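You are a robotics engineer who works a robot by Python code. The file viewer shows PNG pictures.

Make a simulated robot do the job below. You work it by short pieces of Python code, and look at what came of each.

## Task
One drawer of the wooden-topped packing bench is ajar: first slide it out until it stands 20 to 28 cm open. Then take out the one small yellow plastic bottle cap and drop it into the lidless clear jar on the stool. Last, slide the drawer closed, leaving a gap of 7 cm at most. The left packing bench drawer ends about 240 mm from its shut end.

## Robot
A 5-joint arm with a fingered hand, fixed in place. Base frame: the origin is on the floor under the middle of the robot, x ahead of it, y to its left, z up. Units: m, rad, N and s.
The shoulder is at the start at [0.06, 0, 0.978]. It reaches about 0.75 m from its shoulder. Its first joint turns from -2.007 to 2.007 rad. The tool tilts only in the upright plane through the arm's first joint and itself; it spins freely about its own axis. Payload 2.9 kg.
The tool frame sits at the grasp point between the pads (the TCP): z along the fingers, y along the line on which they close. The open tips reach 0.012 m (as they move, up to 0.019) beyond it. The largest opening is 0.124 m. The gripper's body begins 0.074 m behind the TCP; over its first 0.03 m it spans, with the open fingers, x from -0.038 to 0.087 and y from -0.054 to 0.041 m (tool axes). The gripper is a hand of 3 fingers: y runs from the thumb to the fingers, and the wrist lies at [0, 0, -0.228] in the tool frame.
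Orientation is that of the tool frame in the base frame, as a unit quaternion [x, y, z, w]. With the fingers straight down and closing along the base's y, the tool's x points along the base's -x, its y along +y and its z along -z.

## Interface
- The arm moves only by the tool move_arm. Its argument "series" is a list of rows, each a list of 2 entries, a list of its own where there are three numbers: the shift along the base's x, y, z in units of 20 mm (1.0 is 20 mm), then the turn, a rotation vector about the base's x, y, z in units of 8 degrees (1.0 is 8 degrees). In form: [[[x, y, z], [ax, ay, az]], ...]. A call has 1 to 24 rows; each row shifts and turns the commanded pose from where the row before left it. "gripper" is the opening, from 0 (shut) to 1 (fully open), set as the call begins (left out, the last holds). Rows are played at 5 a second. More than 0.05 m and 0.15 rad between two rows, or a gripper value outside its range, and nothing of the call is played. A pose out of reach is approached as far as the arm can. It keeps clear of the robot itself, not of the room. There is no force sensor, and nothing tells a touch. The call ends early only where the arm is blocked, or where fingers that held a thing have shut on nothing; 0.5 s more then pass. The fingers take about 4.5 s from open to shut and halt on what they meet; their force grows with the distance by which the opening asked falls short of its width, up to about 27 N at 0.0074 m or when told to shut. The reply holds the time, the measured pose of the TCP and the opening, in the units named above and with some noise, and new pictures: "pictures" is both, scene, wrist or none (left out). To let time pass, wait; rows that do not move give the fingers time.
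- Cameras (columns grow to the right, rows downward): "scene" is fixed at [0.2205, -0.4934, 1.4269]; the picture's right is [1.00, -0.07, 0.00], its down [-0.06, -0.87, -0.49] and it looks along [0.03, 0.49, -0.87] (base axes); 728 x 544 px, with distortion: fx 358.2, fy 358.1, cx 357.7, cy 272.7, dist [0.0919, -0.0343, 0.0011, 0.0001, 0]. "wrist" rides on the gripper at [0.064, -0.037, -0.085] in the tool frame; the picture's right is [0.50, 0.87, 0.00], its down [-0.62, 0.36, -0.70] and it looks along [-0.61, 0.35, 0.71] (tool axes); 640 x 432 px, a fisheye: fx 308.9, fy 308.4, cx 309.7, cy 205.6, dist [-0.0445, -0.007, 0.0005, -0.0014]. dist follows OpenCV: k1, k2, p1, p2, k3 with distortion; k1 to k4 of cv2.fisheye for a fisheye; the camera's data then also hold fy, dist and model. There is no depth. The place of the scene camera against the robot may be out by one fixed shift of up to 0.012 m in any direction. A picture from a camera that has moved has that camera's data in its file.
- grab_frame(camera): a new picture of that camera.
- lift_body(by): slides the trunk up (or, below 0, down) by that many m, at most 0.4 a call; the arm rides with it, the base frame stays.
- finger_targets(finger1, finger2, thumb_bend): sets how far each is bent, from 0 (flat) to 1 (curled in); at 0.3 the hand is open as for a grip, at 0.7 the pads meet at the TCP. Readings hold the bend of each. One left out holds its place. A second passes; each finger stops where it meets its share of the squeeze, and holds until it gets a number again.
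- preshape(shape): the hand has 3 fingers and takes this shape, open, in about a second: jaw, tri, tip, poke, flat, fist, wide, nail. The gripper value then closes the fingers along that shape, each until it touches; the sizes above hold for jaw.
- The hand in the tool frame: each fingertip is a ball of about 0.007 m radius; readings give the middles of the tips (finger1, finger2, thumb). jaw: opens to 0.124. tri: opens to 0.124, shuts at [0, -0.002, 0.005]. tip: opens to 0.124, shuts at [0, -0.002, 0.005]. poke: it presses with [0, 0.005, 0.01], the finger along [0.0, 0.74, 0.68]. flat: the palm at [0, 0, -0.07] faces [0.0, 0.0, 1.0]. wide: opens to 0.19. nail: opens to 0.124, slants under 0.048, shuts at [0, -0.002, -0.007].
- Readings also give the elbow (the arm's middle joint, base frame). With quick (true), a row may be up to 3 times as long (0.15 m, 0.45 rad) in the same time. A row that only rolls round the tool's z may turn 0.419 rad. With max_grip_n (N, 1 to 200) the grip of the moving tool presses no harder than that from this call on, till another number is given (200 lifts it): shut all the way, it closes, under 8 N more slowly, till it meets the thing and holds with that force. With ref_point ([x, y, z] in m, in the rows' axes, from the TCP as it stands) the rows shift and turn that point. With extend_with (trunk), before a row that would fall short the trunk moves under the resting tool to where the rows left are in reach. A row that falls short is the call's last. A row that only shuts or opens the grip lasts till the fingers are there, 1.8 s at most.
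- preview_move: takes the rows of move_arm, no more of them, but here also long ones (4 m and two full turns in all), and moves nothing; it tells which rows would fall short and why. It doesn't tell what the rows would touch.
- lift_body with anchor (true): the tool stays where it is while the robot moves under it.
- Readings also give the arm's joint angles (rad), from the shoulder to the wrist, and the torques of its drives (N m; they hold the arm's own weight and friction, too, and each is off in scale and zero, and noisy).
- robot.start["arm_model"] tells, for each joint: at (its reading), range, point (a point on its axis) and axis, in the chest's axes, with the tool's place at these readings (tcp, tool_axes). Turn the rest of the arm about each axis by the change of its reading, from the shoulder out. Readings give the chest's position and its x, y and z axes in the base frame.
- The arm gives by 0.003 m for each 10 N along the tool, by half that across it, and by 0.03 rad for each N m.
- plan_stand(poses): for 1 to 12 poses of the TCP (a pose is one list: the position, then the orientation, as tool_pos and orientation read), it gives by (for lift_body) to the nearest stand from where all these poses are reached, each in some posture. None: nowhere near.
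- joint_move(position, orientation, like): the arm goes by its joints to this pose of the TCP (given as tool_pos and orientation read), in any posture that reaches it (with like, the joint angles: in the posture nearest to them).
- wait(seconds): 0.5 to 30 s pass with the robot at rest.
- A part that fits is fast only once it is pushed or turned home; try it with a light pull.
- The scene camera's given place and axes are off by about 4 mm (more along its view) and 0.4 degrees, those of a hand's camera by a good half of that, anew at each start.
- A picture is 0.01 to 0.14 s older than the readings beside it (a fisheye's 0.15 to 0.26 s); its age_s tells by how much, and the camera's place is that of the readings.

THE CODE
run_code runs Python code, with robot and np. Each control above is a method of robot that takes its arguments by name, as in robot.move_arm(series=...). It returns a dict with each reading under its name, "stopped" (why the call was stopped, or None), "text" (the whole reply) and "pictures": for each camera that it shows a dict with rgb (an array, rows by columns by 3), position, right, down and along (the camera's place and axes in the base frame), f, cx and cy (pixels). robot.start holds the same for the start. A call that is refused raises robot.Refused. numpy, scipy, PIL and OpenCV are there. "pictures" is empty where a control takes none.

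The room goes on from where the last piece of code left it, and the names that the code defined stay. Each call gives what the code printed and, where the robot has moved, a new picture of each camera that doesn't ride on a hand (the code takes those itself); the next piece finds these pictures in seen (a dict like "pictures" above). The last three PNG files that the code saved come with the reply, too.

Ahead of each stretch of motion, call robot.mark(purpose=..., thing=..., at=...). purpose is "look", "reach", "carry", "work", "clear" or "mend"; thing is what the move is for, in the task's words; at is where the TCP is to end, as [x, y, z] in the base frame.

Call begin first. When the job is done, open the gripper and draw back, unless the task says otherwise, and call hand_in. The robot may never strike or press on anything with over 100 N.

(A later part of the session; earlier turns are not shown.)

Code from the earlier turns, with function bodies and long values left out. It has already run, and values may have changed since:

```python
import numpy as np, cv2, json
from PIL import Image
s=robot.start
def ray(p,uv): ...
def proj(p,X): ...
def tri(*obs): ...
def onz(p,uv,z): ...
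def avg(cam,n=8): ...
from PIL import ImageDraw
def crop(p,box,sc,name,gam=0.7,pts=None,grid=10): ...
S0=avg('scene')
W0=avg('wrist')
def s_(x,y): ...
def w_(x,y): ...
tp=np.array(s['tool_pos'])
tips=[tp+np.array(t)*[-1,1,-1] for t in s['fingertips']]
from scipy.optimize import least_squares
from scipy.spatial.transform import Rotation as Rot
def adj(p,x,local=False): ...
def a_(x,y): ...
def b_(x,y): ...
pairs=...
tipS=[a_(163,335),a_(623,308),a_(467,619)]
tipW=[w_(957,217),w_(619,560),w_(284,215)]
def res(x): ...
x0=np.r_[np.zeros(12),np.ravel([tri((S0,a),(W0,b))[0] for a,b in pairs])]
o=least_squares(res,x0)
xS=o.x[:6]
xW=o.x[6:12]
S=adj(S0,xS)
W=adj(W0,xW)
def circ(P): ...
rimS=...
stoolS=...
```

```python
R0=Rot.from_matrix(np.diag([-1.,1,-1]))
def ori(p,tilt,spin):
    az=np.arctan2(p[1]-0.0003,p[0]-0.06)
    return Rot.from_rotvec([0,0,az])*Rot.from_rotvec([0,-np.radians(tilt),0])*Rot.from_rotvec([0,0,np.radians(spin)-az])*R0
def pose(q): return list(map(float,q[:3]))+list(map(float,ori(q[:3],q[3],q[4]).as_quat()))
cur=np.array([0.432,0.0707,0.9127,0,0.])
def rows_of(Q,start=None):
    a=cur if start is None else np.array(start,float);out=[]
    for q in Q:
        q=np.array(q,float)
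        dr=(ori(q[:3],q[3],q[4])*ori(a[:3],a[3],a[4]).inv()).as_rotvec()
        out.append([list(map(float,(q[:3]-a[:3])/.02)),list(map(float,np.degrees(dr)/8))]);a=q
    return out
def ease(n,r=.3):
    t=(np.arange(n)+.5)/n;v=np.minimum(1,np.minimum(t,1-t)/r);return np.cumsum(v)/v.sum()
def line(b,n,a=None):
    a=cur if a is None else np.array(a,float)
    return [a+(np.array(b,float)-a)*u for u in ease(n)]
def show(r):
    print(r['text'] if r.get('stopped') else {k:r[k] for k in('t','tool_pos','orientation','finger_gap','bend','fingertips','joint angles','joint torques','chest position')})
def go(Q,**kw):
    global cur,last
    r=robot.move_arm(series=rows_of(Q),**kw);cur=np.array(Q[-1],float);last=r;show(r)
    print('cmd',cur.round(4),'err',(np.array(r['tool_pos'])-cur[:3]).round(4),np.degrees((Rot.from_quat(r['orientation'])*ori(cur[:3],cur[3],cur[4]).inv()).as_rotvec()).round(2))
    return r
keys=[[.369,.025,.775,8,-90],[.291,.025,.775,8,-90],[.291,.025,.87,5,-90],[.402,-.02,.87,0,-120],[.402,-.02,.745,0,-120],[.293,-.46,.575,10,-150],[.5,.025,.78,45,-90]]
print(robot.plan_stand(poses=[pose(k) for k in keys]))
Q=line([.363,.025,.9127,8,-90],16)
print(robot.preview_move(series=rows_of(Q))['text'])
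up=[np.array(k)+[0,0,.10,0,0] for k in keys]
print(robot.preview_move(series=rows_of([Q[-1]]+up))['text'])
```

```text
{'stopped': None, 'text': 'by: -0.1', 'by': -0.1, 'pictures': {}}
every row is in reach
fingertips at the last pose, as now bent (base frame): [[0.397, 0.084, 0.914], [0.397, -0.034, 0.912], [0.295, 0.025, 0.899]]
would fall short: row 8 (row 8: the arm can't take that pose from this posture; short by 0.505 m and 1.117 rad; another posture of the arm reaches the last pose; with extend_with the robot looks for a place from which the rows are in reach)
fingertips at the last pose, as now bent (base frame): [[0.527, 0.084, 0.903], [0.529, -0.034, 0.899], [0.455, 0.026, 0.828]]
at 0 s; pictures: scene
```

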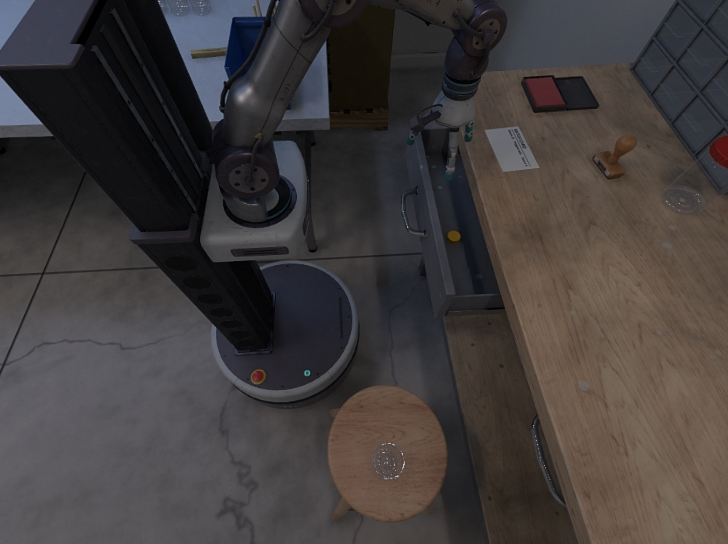

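```python
robot.mark(purpose='reach',thing='handle of the ajar packing bench drawer',at=[.369,.025,.776])
r=go(line([.363,.025,.9127,8,-90],16),gripper=0.47)
W1=adj(avg('wrist',4),xW);S1=adj(avg('scene',4),xS)
H=np.array([[0.4031,0.0878,0.78],[0.3828,0.0823,0.78],[0.3692,0.0687,0.78],[0.3635,0.0282,0.78],[0.3651,0.0031,0.78],[0.3676,-0.0198,0.78],[0.3783,-0.0331,0.78],[0.4031,-0.0376,0.78]])
def tipsw(r): return np.array(r['tool_pos'])+Rot.from_quat(r['orientation']).apply(r['fingertips'])
print(tipsw(r))
crop(W1,(0,0,640,432),2,'c.png',pts=proj(W1,np.r_[H,tipsw(r),[[.403,y,.84] for y in np.arange(-.2,.26,.05)],[[.421,y,.84] for y in np.arange(-.2,.26,.05)],[[.293,-.46,.55],[.293,-.46,.455]]]),grid=50)
```

```text
{'t': 4.3, 'tool_pos': [0.3633, 0.0252, 0.9135], 'orientation': [0.705, 0.706, 0.052, 0.045], 'finger_gap': 0.0581, 'bend': [0.52, 0.52, 0.51], 'fingertips': [[0.0308, 0.0178, 0.0045], [-0.0308, 0.0177, 0.0056], [-0.0005, -0.0359, 0.0053]], 'joint angles': [-0.079, 0.162, 0.0, 2.121, 0.0, 0.721, 0.077], 'joint torques': [1.05, -5.17, 0.99, -2.89, 0.03, -0.04, -0.01], 'chest position': [0.0001, 0.0014, 0.979]}
cmd [ 3.630e-01  2.500e-02  9.127e-01  8.000e+00 -9.000e+01] err [0.0003 0.0002 0.0008] [-0.09  0.11  0.08]
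[[ 0.38148393  0.05605636  0.91177961]
 [ 0.3816641  -0.00552966  0.910074  ]
 [ 0.32846402  0.0247266   0.90333239]]
at 4 s; pictures: scene, c.png
```

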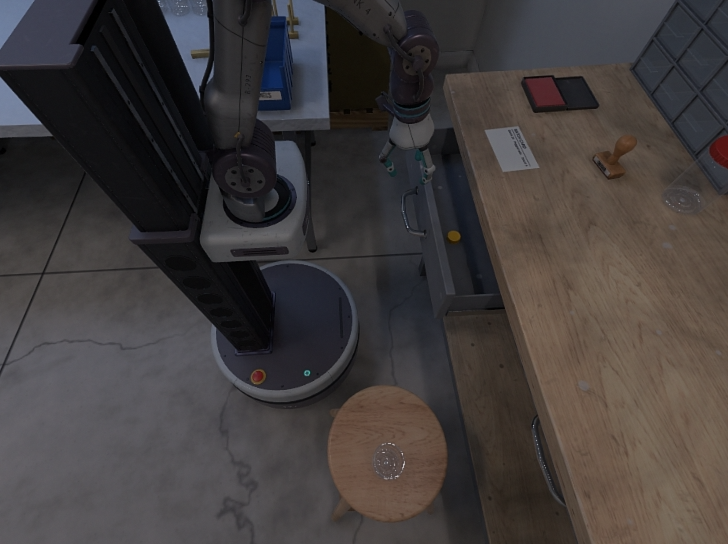

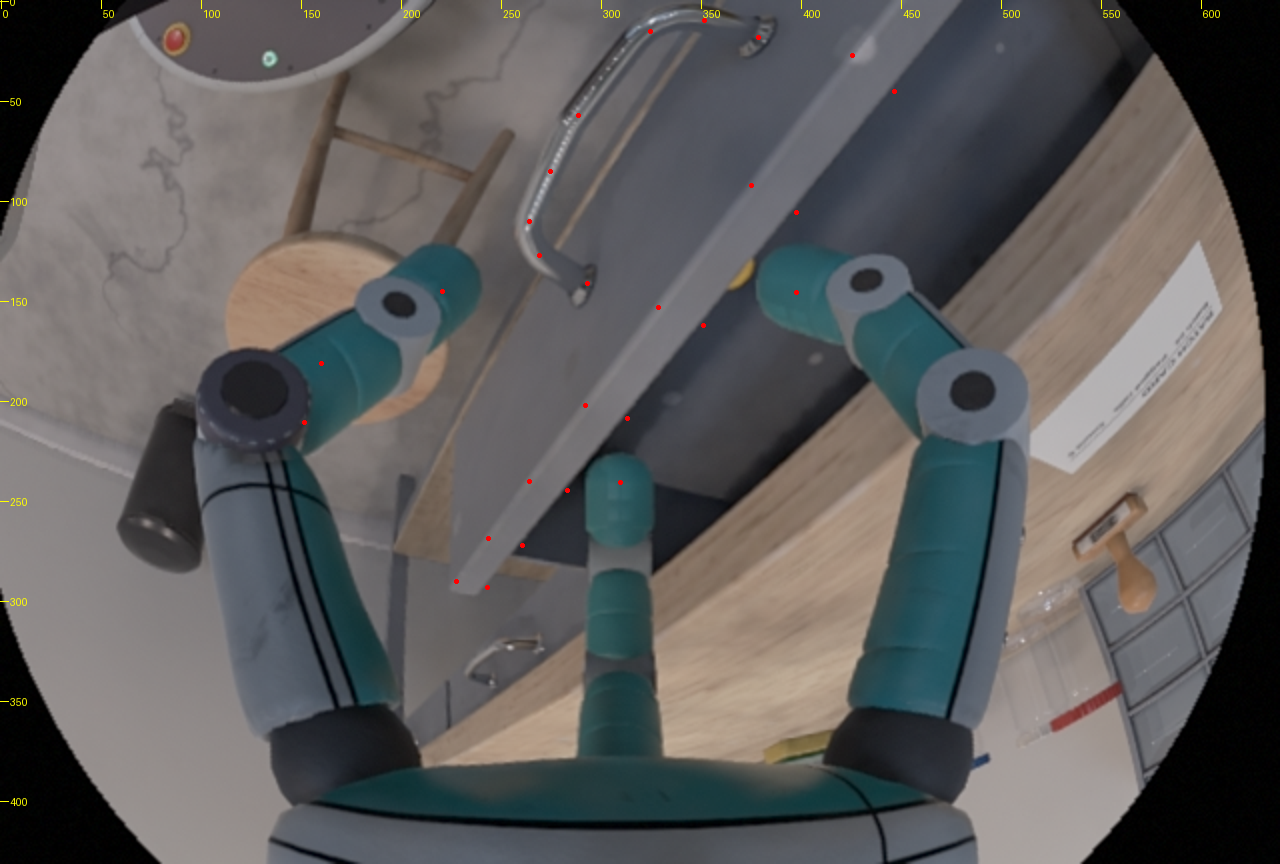

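```python
W1raw=avg('wrist',8)
# camera in the tool frame
Wt=dict(W0);Wt.update(position=np.array([.064,-.037,-.085]))
Rs=Rot.from_quat(s['orientation']).inv();w0=s['pictures']['wrist']
Wt['position']=Rs.apply(w0['position']-np.array(s['tool_pos']))
for k in('right','down','along'):Wt[k]=Rs.apply(w0[k])
print(Wt['position'])
def onx(p,uv,x):
    o,d=ray(p,uv);return (o+d*(x-o[0])/d[0]).round(4)
for n,u,x in[('open knuckle',(237,390),.0085),('open distal',(257,247),.0075),('knuckle',(255,388),.0085),('kn outer',(196,400),.006),('distal',(399,303),.0075),('tip',(443,283),0),('base',(345,760),0.005)]:
    print(n,onx(Wt,w_(*u),x))
crop(W1raw,(230,0,410,170),6,'a.png')
crop(W1raw,(190,260,320,380),8,'b.png')
crop(S1,(365,85,485,205),8,'c.png',pts=proj(S1,tipsw(r)))
```

```text
[ 0.0624     -0.03686933 -0.08462643]
open knuckle [ 0.0085 -0.0539 -0.0424]
open distal [ 0.0075 -0.0639 -0.017 ]
knuckle [ 0.0085 -0.052  -0.0411]
kn outer [ 0.006  -0.0586 -0.0441]
distal [ 0.0075 -0.0406 -0.0166]
tip [-0.     -0.0357  0.0024]
base [ 0.005  -0.0318 -0.0755]
at 4 s; pictures: a.png, b.png, c.png
```

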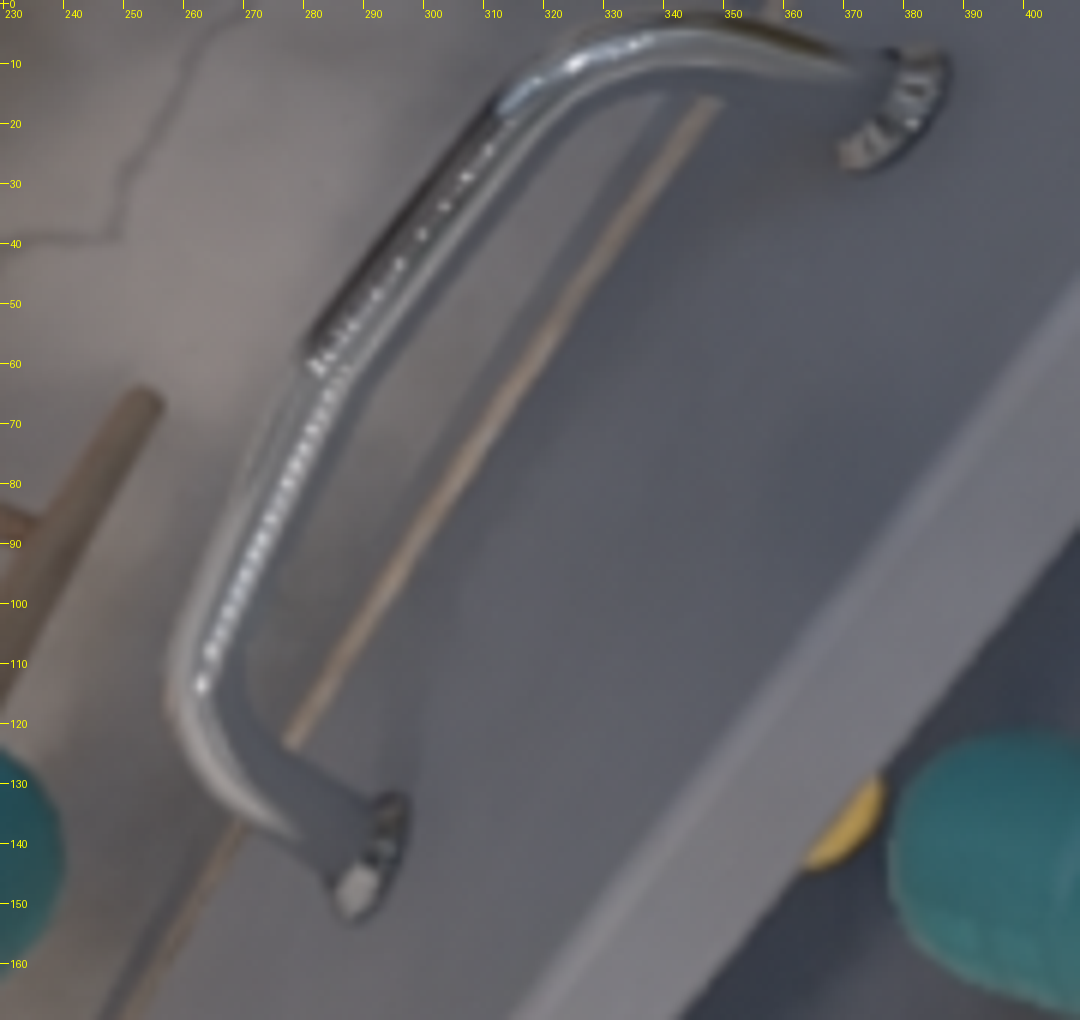

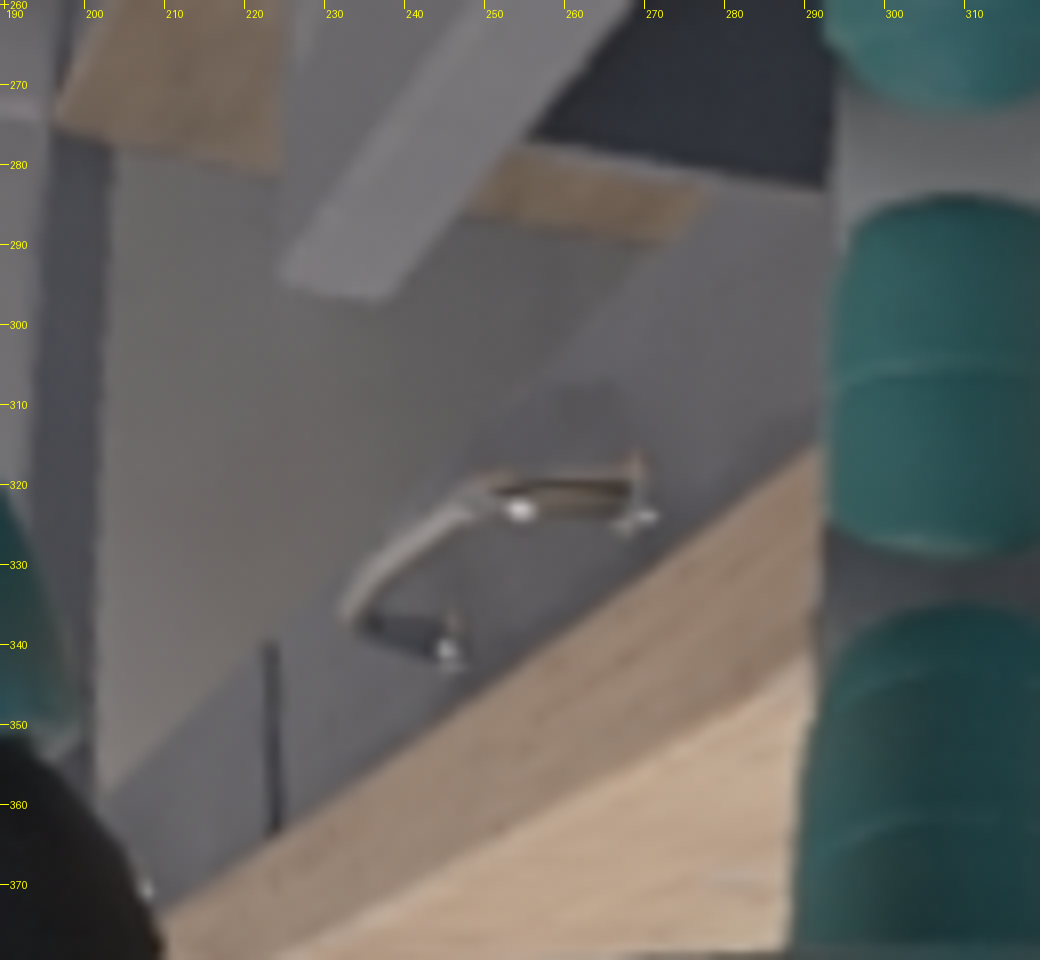

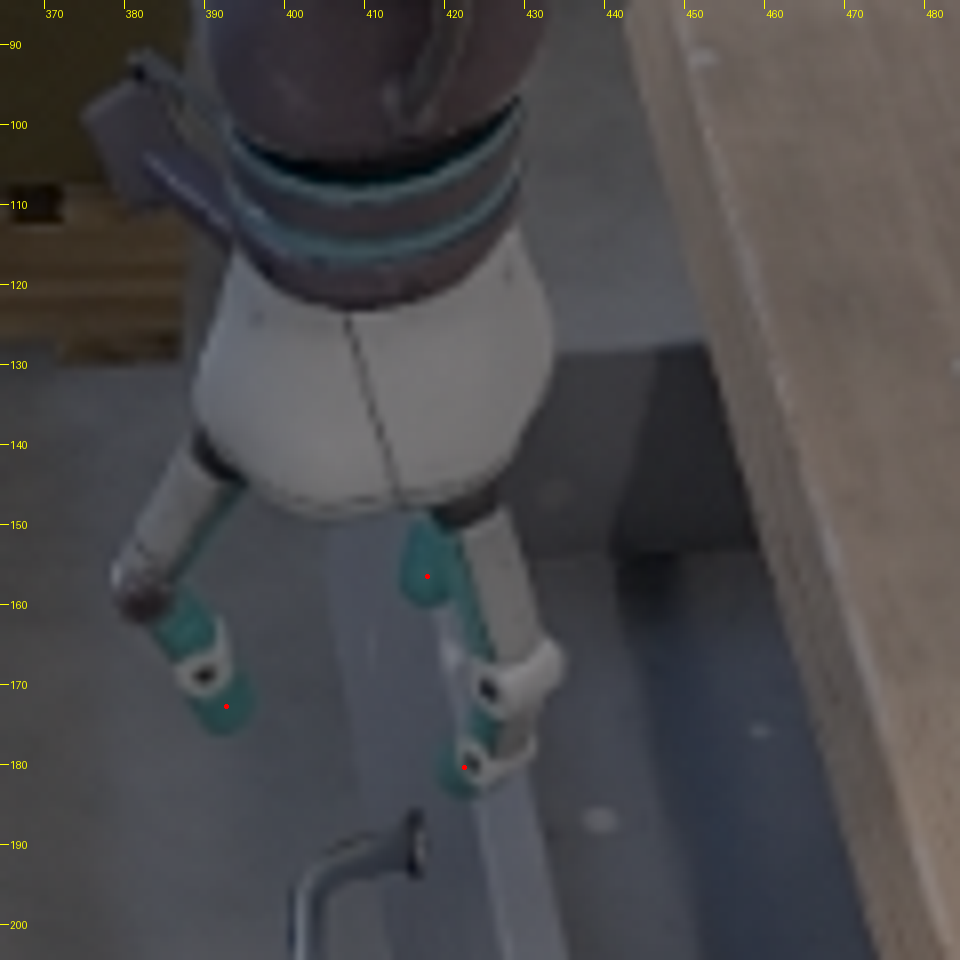

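```python
print('near foot',tri((S,a_(282,1070)),(W1,(230+368/6-.5,855/6-.5))))
print('far foot',tri((S,a_(216,724)),(W,w_(704,100)),(W1,(230+893/6-.5,105/6-.5))))
print('apex',tri((S,a_(110,895)),(W1,(230+330/6-.5,370/6-.5))))
print('shut feet',onz(W1,(269,321.5),.78),onz(W1,(245.5,339.5),.78))
print('shut apex',tri((S,(510+248/8-.5,400+485/8-.5)),(W1,(238,329))))
r=robot.lift_body(by=-0.10);show(r);cur[2]-=0.10
W2raw=avg('wrist',3);W2=adj(W2raw,xW);S2=adj(avg('scene',3),xS)
print(tipsw(r))
crop(W2,(0,0,640,432),2,'c.png',pts=proj(W2,np.r_[H,tipsw(r),[[.403,y,.84] for y in np.arange(-.2,.26,.05)],[[.421,y,.84] for y in np.arange(-.2,.26,.05)],[[.293,-.46,.55],[.293,-.46,.455]]]),grid=50)
crop(S2,(360,130,480,250),8,'b.png',pts=proj(S2,tipsw(r)))
```

```text
near foot (array([ 0.402 , -0.0384,  0.7809]), [0.0008, 0.0008])
far foot (array([0.4031, 0.0883, 0.7791]), [0.0003, 0.0002, 0.0005])
apex (array([0.3626, 0.0247, 0.782 ]), [0.0008, 0.0008])
shut feet [ 0.5509 -0.416   0.78  ] [ 0.5481 -0.5416  0.78  ]
shut apex (array([ 0.5102, -0.4801,  0.7793]), [0.0002, 0.0002])
{'t': 6.1, 'tool_pos': [0.3628, 0.0255, 0.8136], 'orientation': [0.705, 0.706, 0.052, 0.045], 'finger_gap': 0.0581, 'bend': [0.52, 0.52, 0.51], 'fingertips': [[0.0311, 0.0171, 0.0054], [-0.0308, 0.0177, 0.0056], [-0.0005, -0.0359, 0.0053]], 'joint angles': [-0.079, 0.161, 0.0, 2.121, 0.0, 0.723, 0.077], 'joint torques': [0.72, -4.42, 0.96, -2.74, 0.03, -0.11, 0.07], 'chest position': [-0.0006, 0.0011, 0.8783]}
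[[ 0.38041304  0.05666481  0.81089526]
 [ 0.3811641  -0.00522966  0.810174  ]
 [ 0.32796402  0.0250266   0.80343239]]
at 6 s; pictures: scene, c.png, b.png
```

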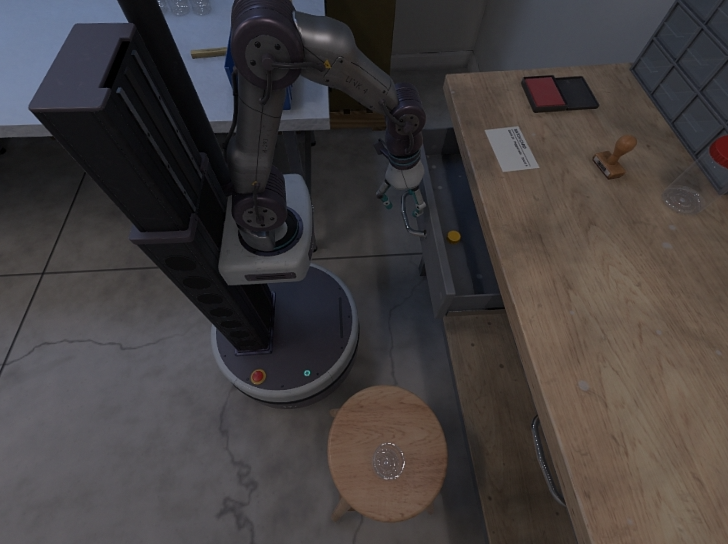

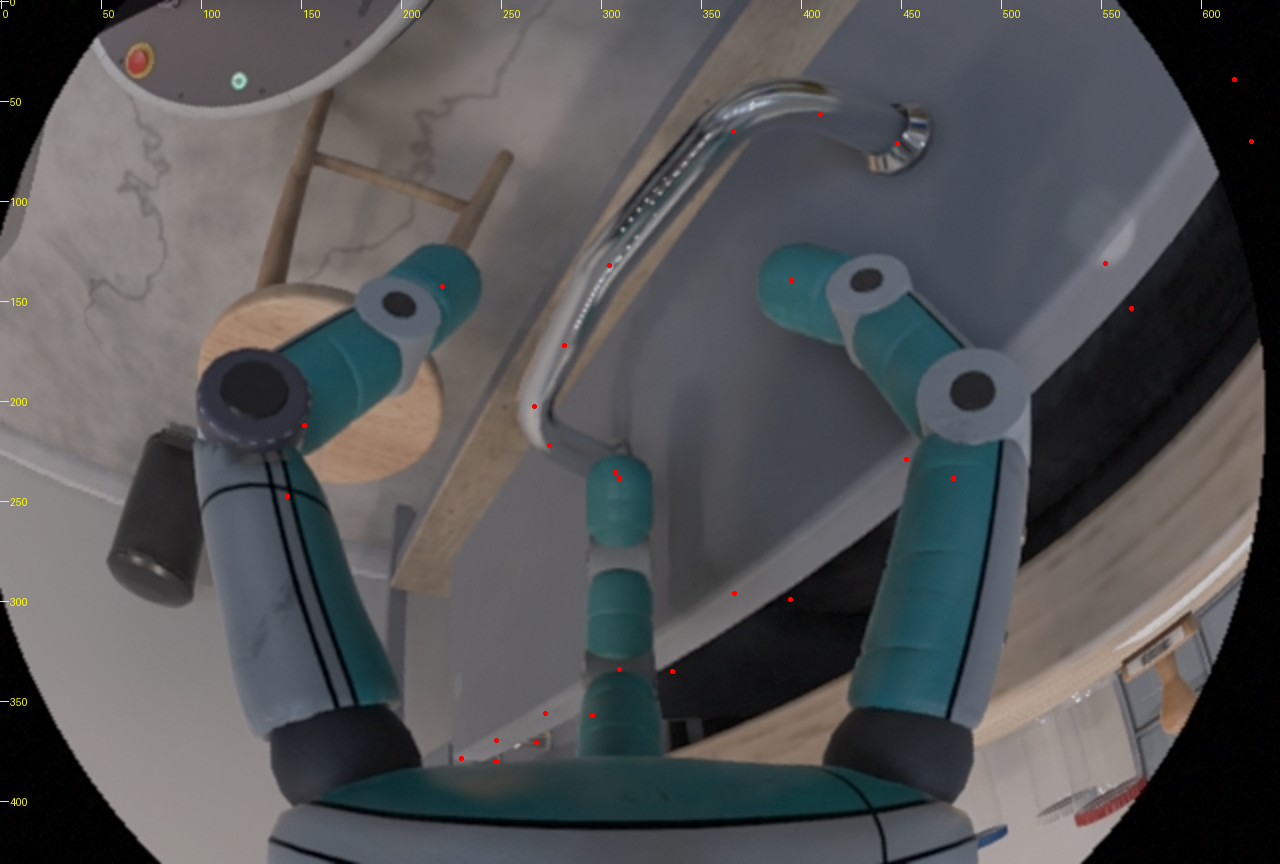

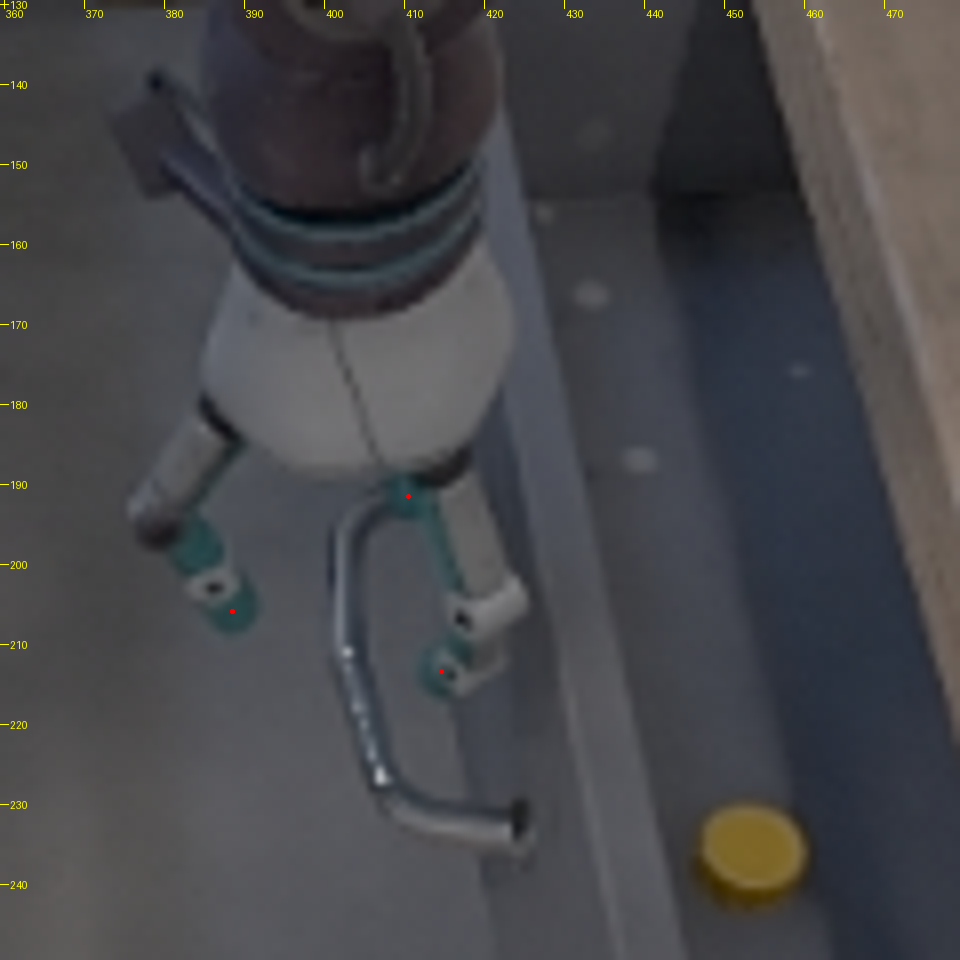

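```python
g=[.3665,.025,.776,10,-90]
print(robot.preview_move(series=rows_of([g,[.288,.025,.776,9,-90]]))['text'])
r=go(line(g,6))
r=go([cur]*2,gripper=0.0,max_grip_n=20)
W3=adj(avg('wrist',1),xW);S3=adj(avg('scene',3),xS)
print(tipsw(r))
crop(W3,(0,0,640,432),2,'c.png',pts=proj(W3,np.r_[H,tipsw(r)]),grid=50)
crop(S3,(360,140,480,260),8,'b.png',pts=proj(S3,tipsw(r)))
```

```text
every row is in reach
fingertips at the last pose, as now bent (base frame): [[0.307, 0.056, 0.775], [0.307, -0.006, 0.774], [0.253, 0.025, 0.766]]
{'t': 7.7, 'tool_pos': [0.3665, 0.0247, 0.7766], 'orientation': [0.703, 0.706, 0.064, 0.056], 'finger_gap': 0.0581, 'bend': [0.52, 0.52, 0.51], 'fingertips': [[0.0311, 0.0171, 0.0054], [-0.0308, 0.0177, 0.0056], [-0.0005, -0.0359, 0.0053]], 'joint angles': [-0.079, 0.232, 0.0, 2.222, 0.0, 0.517, 0.075], 'joint torques': [0.95, -5.73, 0.96, -2.26, 0.04, -0.15, 0.08], 'chest position': [-0.0005, 0.0011, 0.8783]}
cmd [ 3.665e-01  2.500e-02  7.760e-01  1.000e+01 -9.000e+01] err [ 0.     -0.0003  0.0006] [-0.17  0.23  0.23]
{'t': 10.7, 'tool_pos': [0.3685, 0.0245, 0.7748], 'orientation': [0.703, 0.706, 0.064, 0.055], 'finger_gap': 0.0052, 'bend': [0.71, 0.72, 0.66], 'fingertips': [[0.0041, 0.0014, 0.0036], [-0.0047, 0.0021, 0.0037], [0.0001, -0.01, 0.0043]], 'joint angles': [-0.079, 0.239, 0.0, 2.225, 0.0, 0.508, 0.075], 'joint torques': [1.16, -7.31, 1.09, -3.03, -0.01, -0.02, 0.02], 'chest position': [0.0011, 0.0005, 0.8771]}
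cmd [ 3.665e-01  2.500e-02  7.760e-01  1.000e+01 -9.000e+01] err [ 0.002  -0.0005 -0.0012] [-0.09  0.31  0.24]
[[0.37046209 0.028651   0.77153666]
 [0.37121557 0.0198553  0.77144702]
 [0.35936224 0.0246245  0.76888512]]
at 11 s; pictures: scene, c.png, b.png
```

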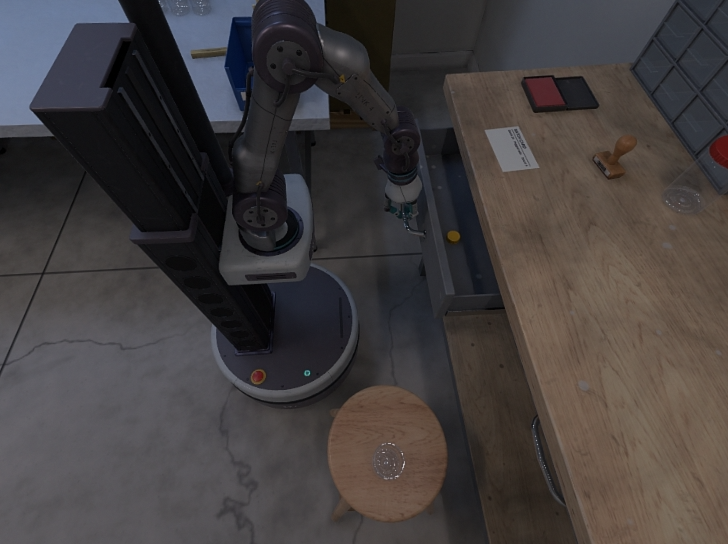

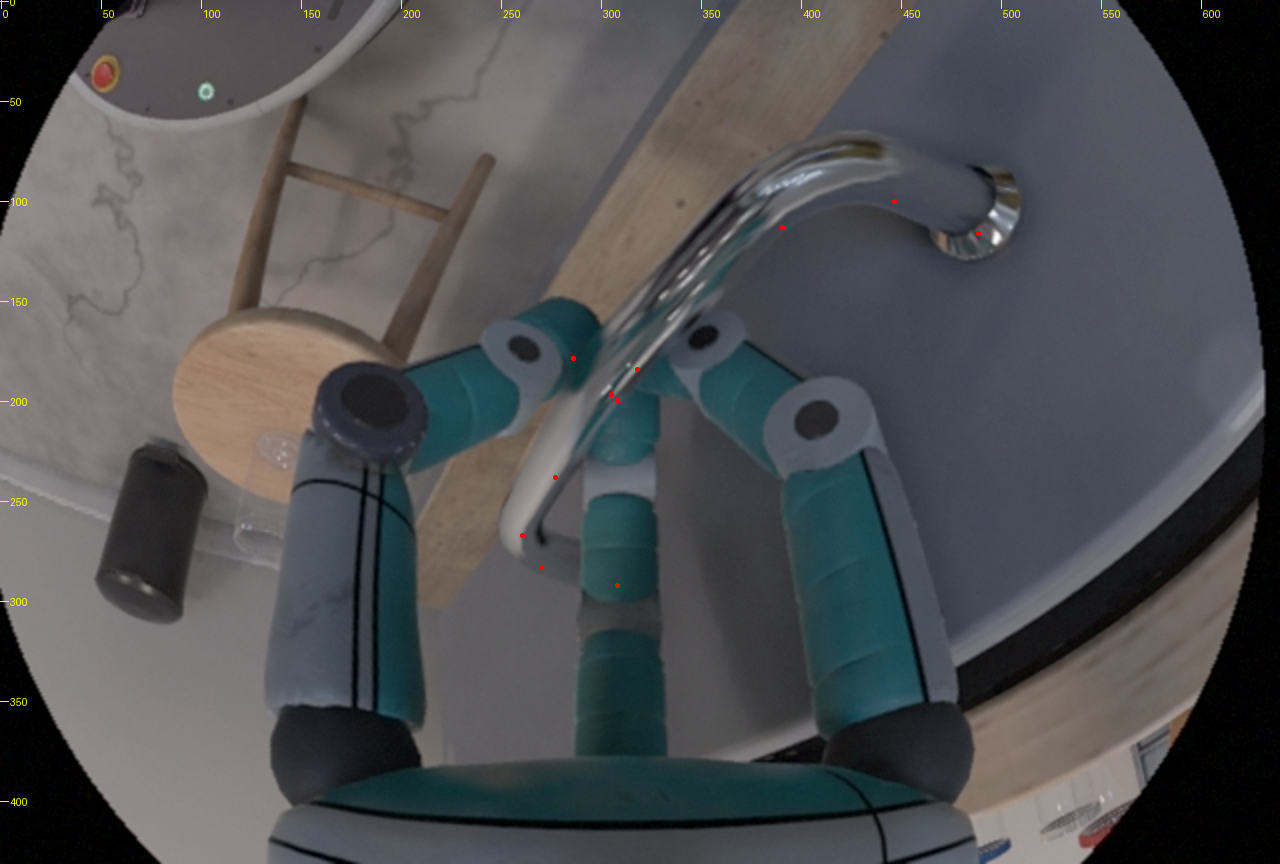

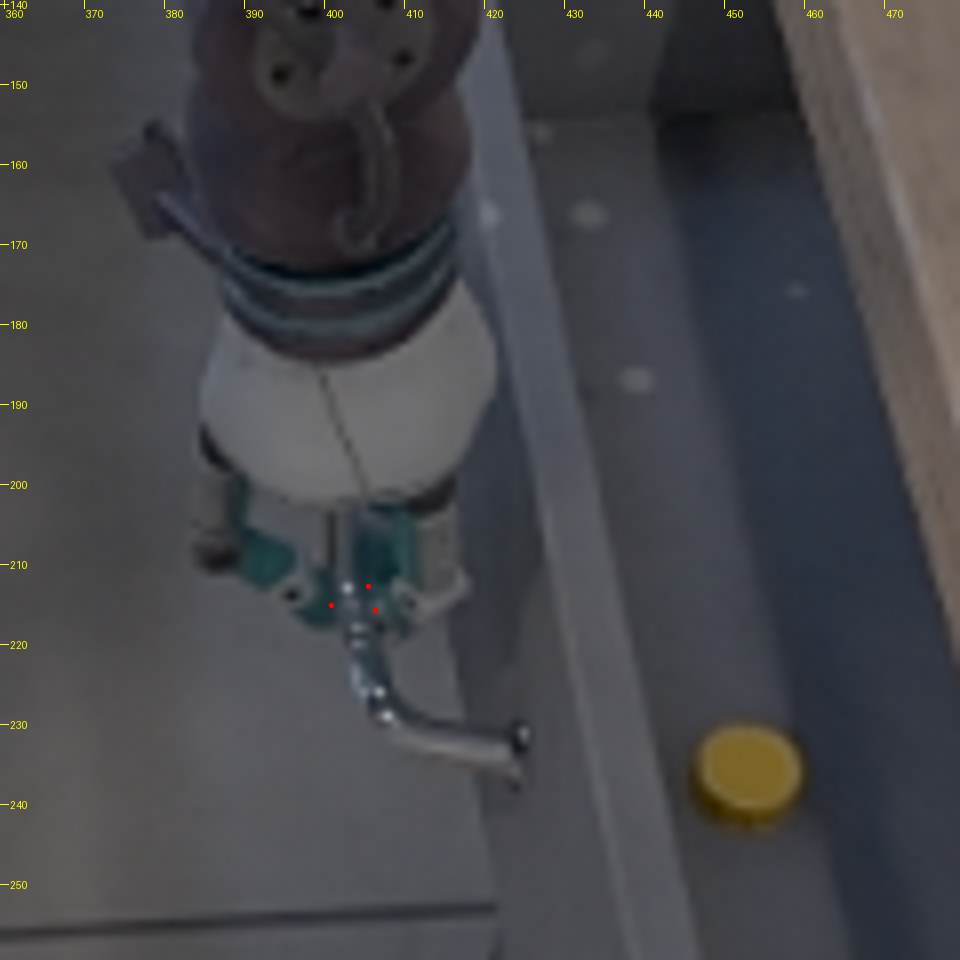

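```python
robot.mark(purpose='work',thing='packing bench drawer: slide it out',at=[.288,.025,.776])
r=go(line([.2875,.025,.7755,9,-90],12))
W4=adj(avg('wrist',1),xW);S4=adj(avg('scene',3),xS)
crop(W4,(0,0,640,432),2,'c.png',pts=proj(W4,np.r_[H-[.079,0,0],tipsw(r)]),grid=50)
crop(S4,(350,190,510,330),7,'b.png',pts=proj(S4,[[.4026-.079,-.2153,.84],[.4193-.079,-.2159,.84],[.4795-.079,-.02,.741]]))
def capmask(p):
    a=p['rgb'].astype(float);return ((a[...,0]>60)&(a[...,2]<.42*a[...,0])&(a[...,1]>.6*a[...,0])).astype(np.uint8)
def capuv(p,X,rad=25):
    m=capmask(p);u=proj(p,X)[0];yy,xx=np.nonzero(m);k=np.hypot(xx-u[0],yy-u[1])<rad
    return (xx[k].mean(),yy[k].mean()),k.sum()
for p,X in[(S,[.4795,-.02,.741]),(S4,[.4,-.02,.741])]:
    u,n=capuv(p,X);print(u,n,onz(p,u,.741))
```

```text
{'t': 13.3, 'tool_pos': [0.2885, 0.0256, 0.7744], 'orientation': [0.705, 0.705, 0.061, 0.05], 'finger_gap': 0.0045, 'bend': [0.71, 0.72, 0.67], 'fingertips': [[0.0041, 0.0014, 0.0036], [-0.0047, 0.0021, 0.0037], [0.0001, -0.01, 0.0043]], 'joint angles': [-0.106, 0.03, 0.0, 2.531, 0.0, 0.421, 0.105], 'joint torques': [0.89, -4.37, 0.88, -1.95, 0.02, 0.49, 0.01], 'chest position': [0.0006, 0.0002, 0.8772]}
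cmd [ 2.875e-01  2.500e-02  7.755e-01  9.000e+00 -9.000e+01] err [ 0.001   0.0006 -0.0011] [-0.08 -0.05 -0.01]
(np.float64(453.55434782608694), np.float64(235.81521739130434)) 92 [ 0.479  -0.0221  0.741 ]
(np.float64(419.60674157303373), np.float64(237.87640449438203)) 89 [ 0.4001 -0.0224  0.741 ]
at 13 s; pictures: scene, c.png, b.png
```

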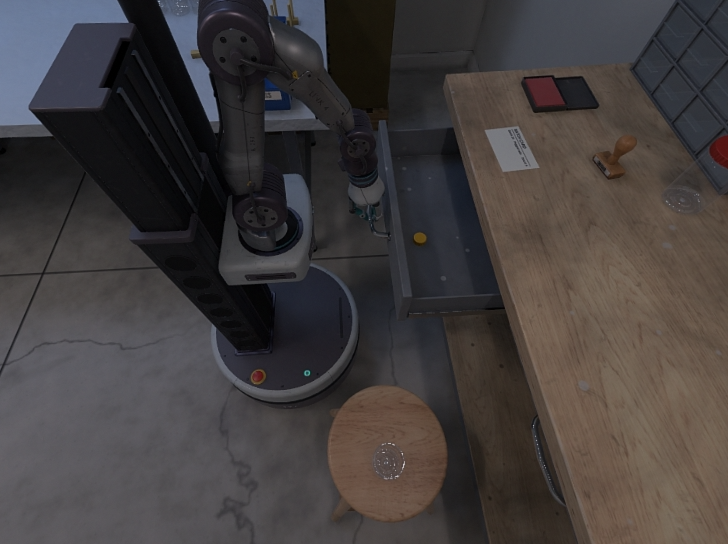

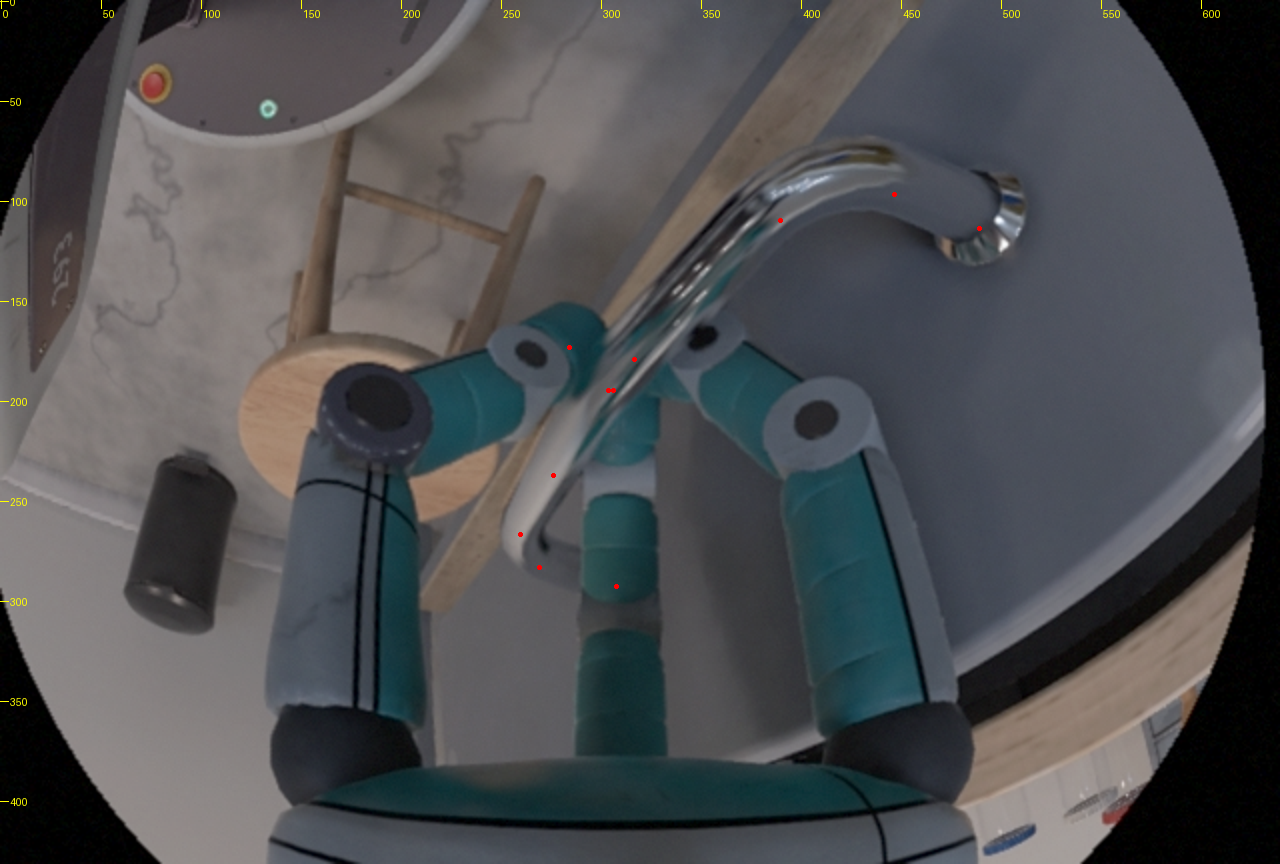

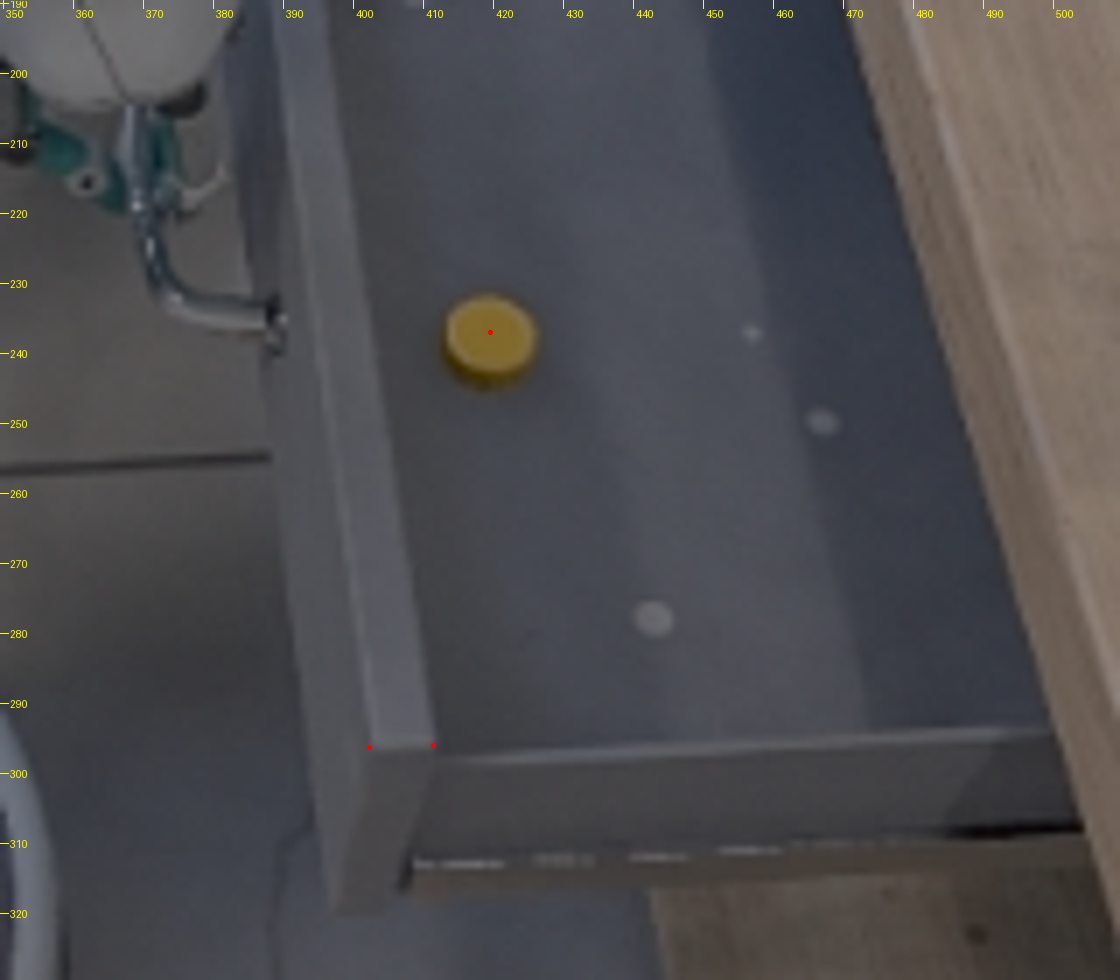

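```python
from scipy.interpolate import BSpline
def path(ctrl,n,k=2,r=.25):
    C=np.array([cur]+[np.array(c,float) for c in ctrl]);m=len(C);k=min(k,m-1)
    t=np.r_[np.zeros(k),np.linspace(0,1,m-k+1),np.ones(k)]
    P=BSpline(t,C,k)(np.linspace(0,1,600))
    L=np.r_[0,np.cumsum(np.linalg.norm(np.diff(P,axis=0)*[1,1,1,.002,.002],axis=1))]
    return [np.array([np.interp(u*L[-1],L,P[:,j]) for j in range(5)]) for u in ease(n,r)]
def chk(Q):
    R=np.array(rows_of(Q));print('max step',np.linalg.norm(R[:,0],axis=1).max()*.02,np.radians(np.linalg.norm(R[:,1],axis=1).max()*8))
    t=robot.preview_move(series=rows_of(Q))['text'];print(t);return t.startswith('every')
np.set_printoptions(suppress=True,precision=4,linewidth=150)
Q=path([[.286,.025,.84,9,-90],[.286,.025,.885,9,-90],[.4005,-.02,.885,0,-145],[.4005,-.02,.83,0,-145],[.4005,-.02,.785,0,-145]],23)
print(np.array(Q))
if chk(Q):
    robot.mark(purpose='clear',thing='drawer handle',at=[.2875,.025,.7755])
    r=go([cur],gripper=0.42)
    if r['finger_gap']>.04:
        robot.mark(purpose='reach',thing='small yellow plastic bottle cap',at=[.4005,-.02,.742])
        r=go(Q)
    W5=adj(avg('wrist',1),xW);S5=adj(avg('scene',1),xS)
    crop(W5,(0,0,640,432),2,'c.png',pts=proj(W5,np.r_[[[.4005,-.02,.741]],tipsw(r)]),grid=50)
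    crop(S5,(350,170,510,310),7,'b.png',pts=proj(S5,np.r_[[[.4026-.079,-.2153,.84],[.4193-.079,-.2159,.84],[.4795-.079,-.02,.741]],tipsw(r)]))
```

```text
[[   0.2875    0.025     0.7772    9.      -90.    ]
 [   0.2873    0.025     0.7825    9.      -90.    ]
 [   0.2871    0.025     0.7911    9.      -90.    ]
 [   0.2869    0.025     0.8033    9.      -90.    ]
 [   0.2866    0.025     0.819     9.      -90.    ]
 [   0.2862    0.025     0.8381    9.      -90.    ]
 [   0.286     0.025     0.8581    9.      -90.    ]
 [   0.2919    0.0227    0.8746    8.5372  -92.8284]
 [   0.3049    0.0176    0.8809    7.5132  -99.0862]
 [   0.3186    0.0122    0.8836    6.4396 -105.647 ]
 [   0.3323    0.0068    0.8848    5.3573 -112.2607]
 [   0.3461    0.0014    0.885     4.2733 -118.8852]
 [   0.3599   -0.0041    0.8843    3.1899 -125.5059]
 [   0.3736   -0.0094    0.8823    2.1118 -132.0944]
 [   0.387    -0.0147    0.8777    1.058  -138.5346]
 [   0.3984   -0.0192    0.867     0.1629 -144.0047]
 [   0.4005   -0.02      0.8476    0.     -145.    ]
 [   0.4005   -0.02      0.8285    0.     -145.    ]
 [   0.4005   -0.02      0.8128    0.     -145.    ]
 [   0.4005   -0.02      0.8007    0.     -145.    ]
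 [   0.4005   -0.02      0.792     0.     -145.    ]
 [   0.4005   -0.02      0.7867    0.     -145.    ]
 [   0.4005   -0.02      0.785     0.     -145.    ]]
max step 0.019997272589778573 0.1170979780758784
every row is in reach
fingertips at the last pose, as now bent (base frame): [[0.405, -0.019, 0.782], [0.398, -0.024, 0.782], [0.395, -0.012, 0.782]]
{'t': 14.5, 'tool_pos': [0.2879, 0.0254, 0.7754], 'orientation': [0.704, 0.705, 0.062, 0.05], 'finger_gap': 0.0532, 'bend': [0.53, 0.53, 0.53], 'fingertips': [[0.0293, 0.0168, 0.0053], [-0.0288, 0.0173, 0.0056], [-0.0004, -0.0331, 0.0054]], 'joint angles': [-0.106, 0.023, 0.0, 2.531, 0.0, 0.429, 0.105], 'joint torques': [1.26, -3.59, 0.89, -2.18, 0.04, -0.19, 0.0], 'chest position': [-0.001, 0.0005, 0.8779]}
cmd [  0.2875   0.025    0.7755   9.     -90.    ] err [ 0.0004  0.0004 -0.0001] [-0.   -0.14  0.08]
{'t': 19.4, 'tool_pos': [0.4004, -0.0212, 0.7857], 'orientation': [0.954, 0.3, -0.002, 0.0], 'finger_gap': 0.0533, 'bend': [0.53, 0.53, 0.53], 'fingertips': [[0.0293, 0.0168, 0.0053], [-0.0283, 0.0158, 0.005], [-0.0004, -0.0331, 0.0054]], 'joint angles': [0.065, 0.41, 0.0, 1.857, 0.0, 0.878, 0.897], 'joint torques': [1.0, -6.85, 0.85, -2.55, 0.0, -0.06, 0.02], 'chest position': [-0.0001, 0.0005, 0.8787]}
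cmd [   0.4005   -0.02      0.785     0.     -145.    ] err [-0.0001 -0.0012  0.0007] [-0.07  0.22 -0.09]
at 19 s; pictures: scene, c.png, b.png
```

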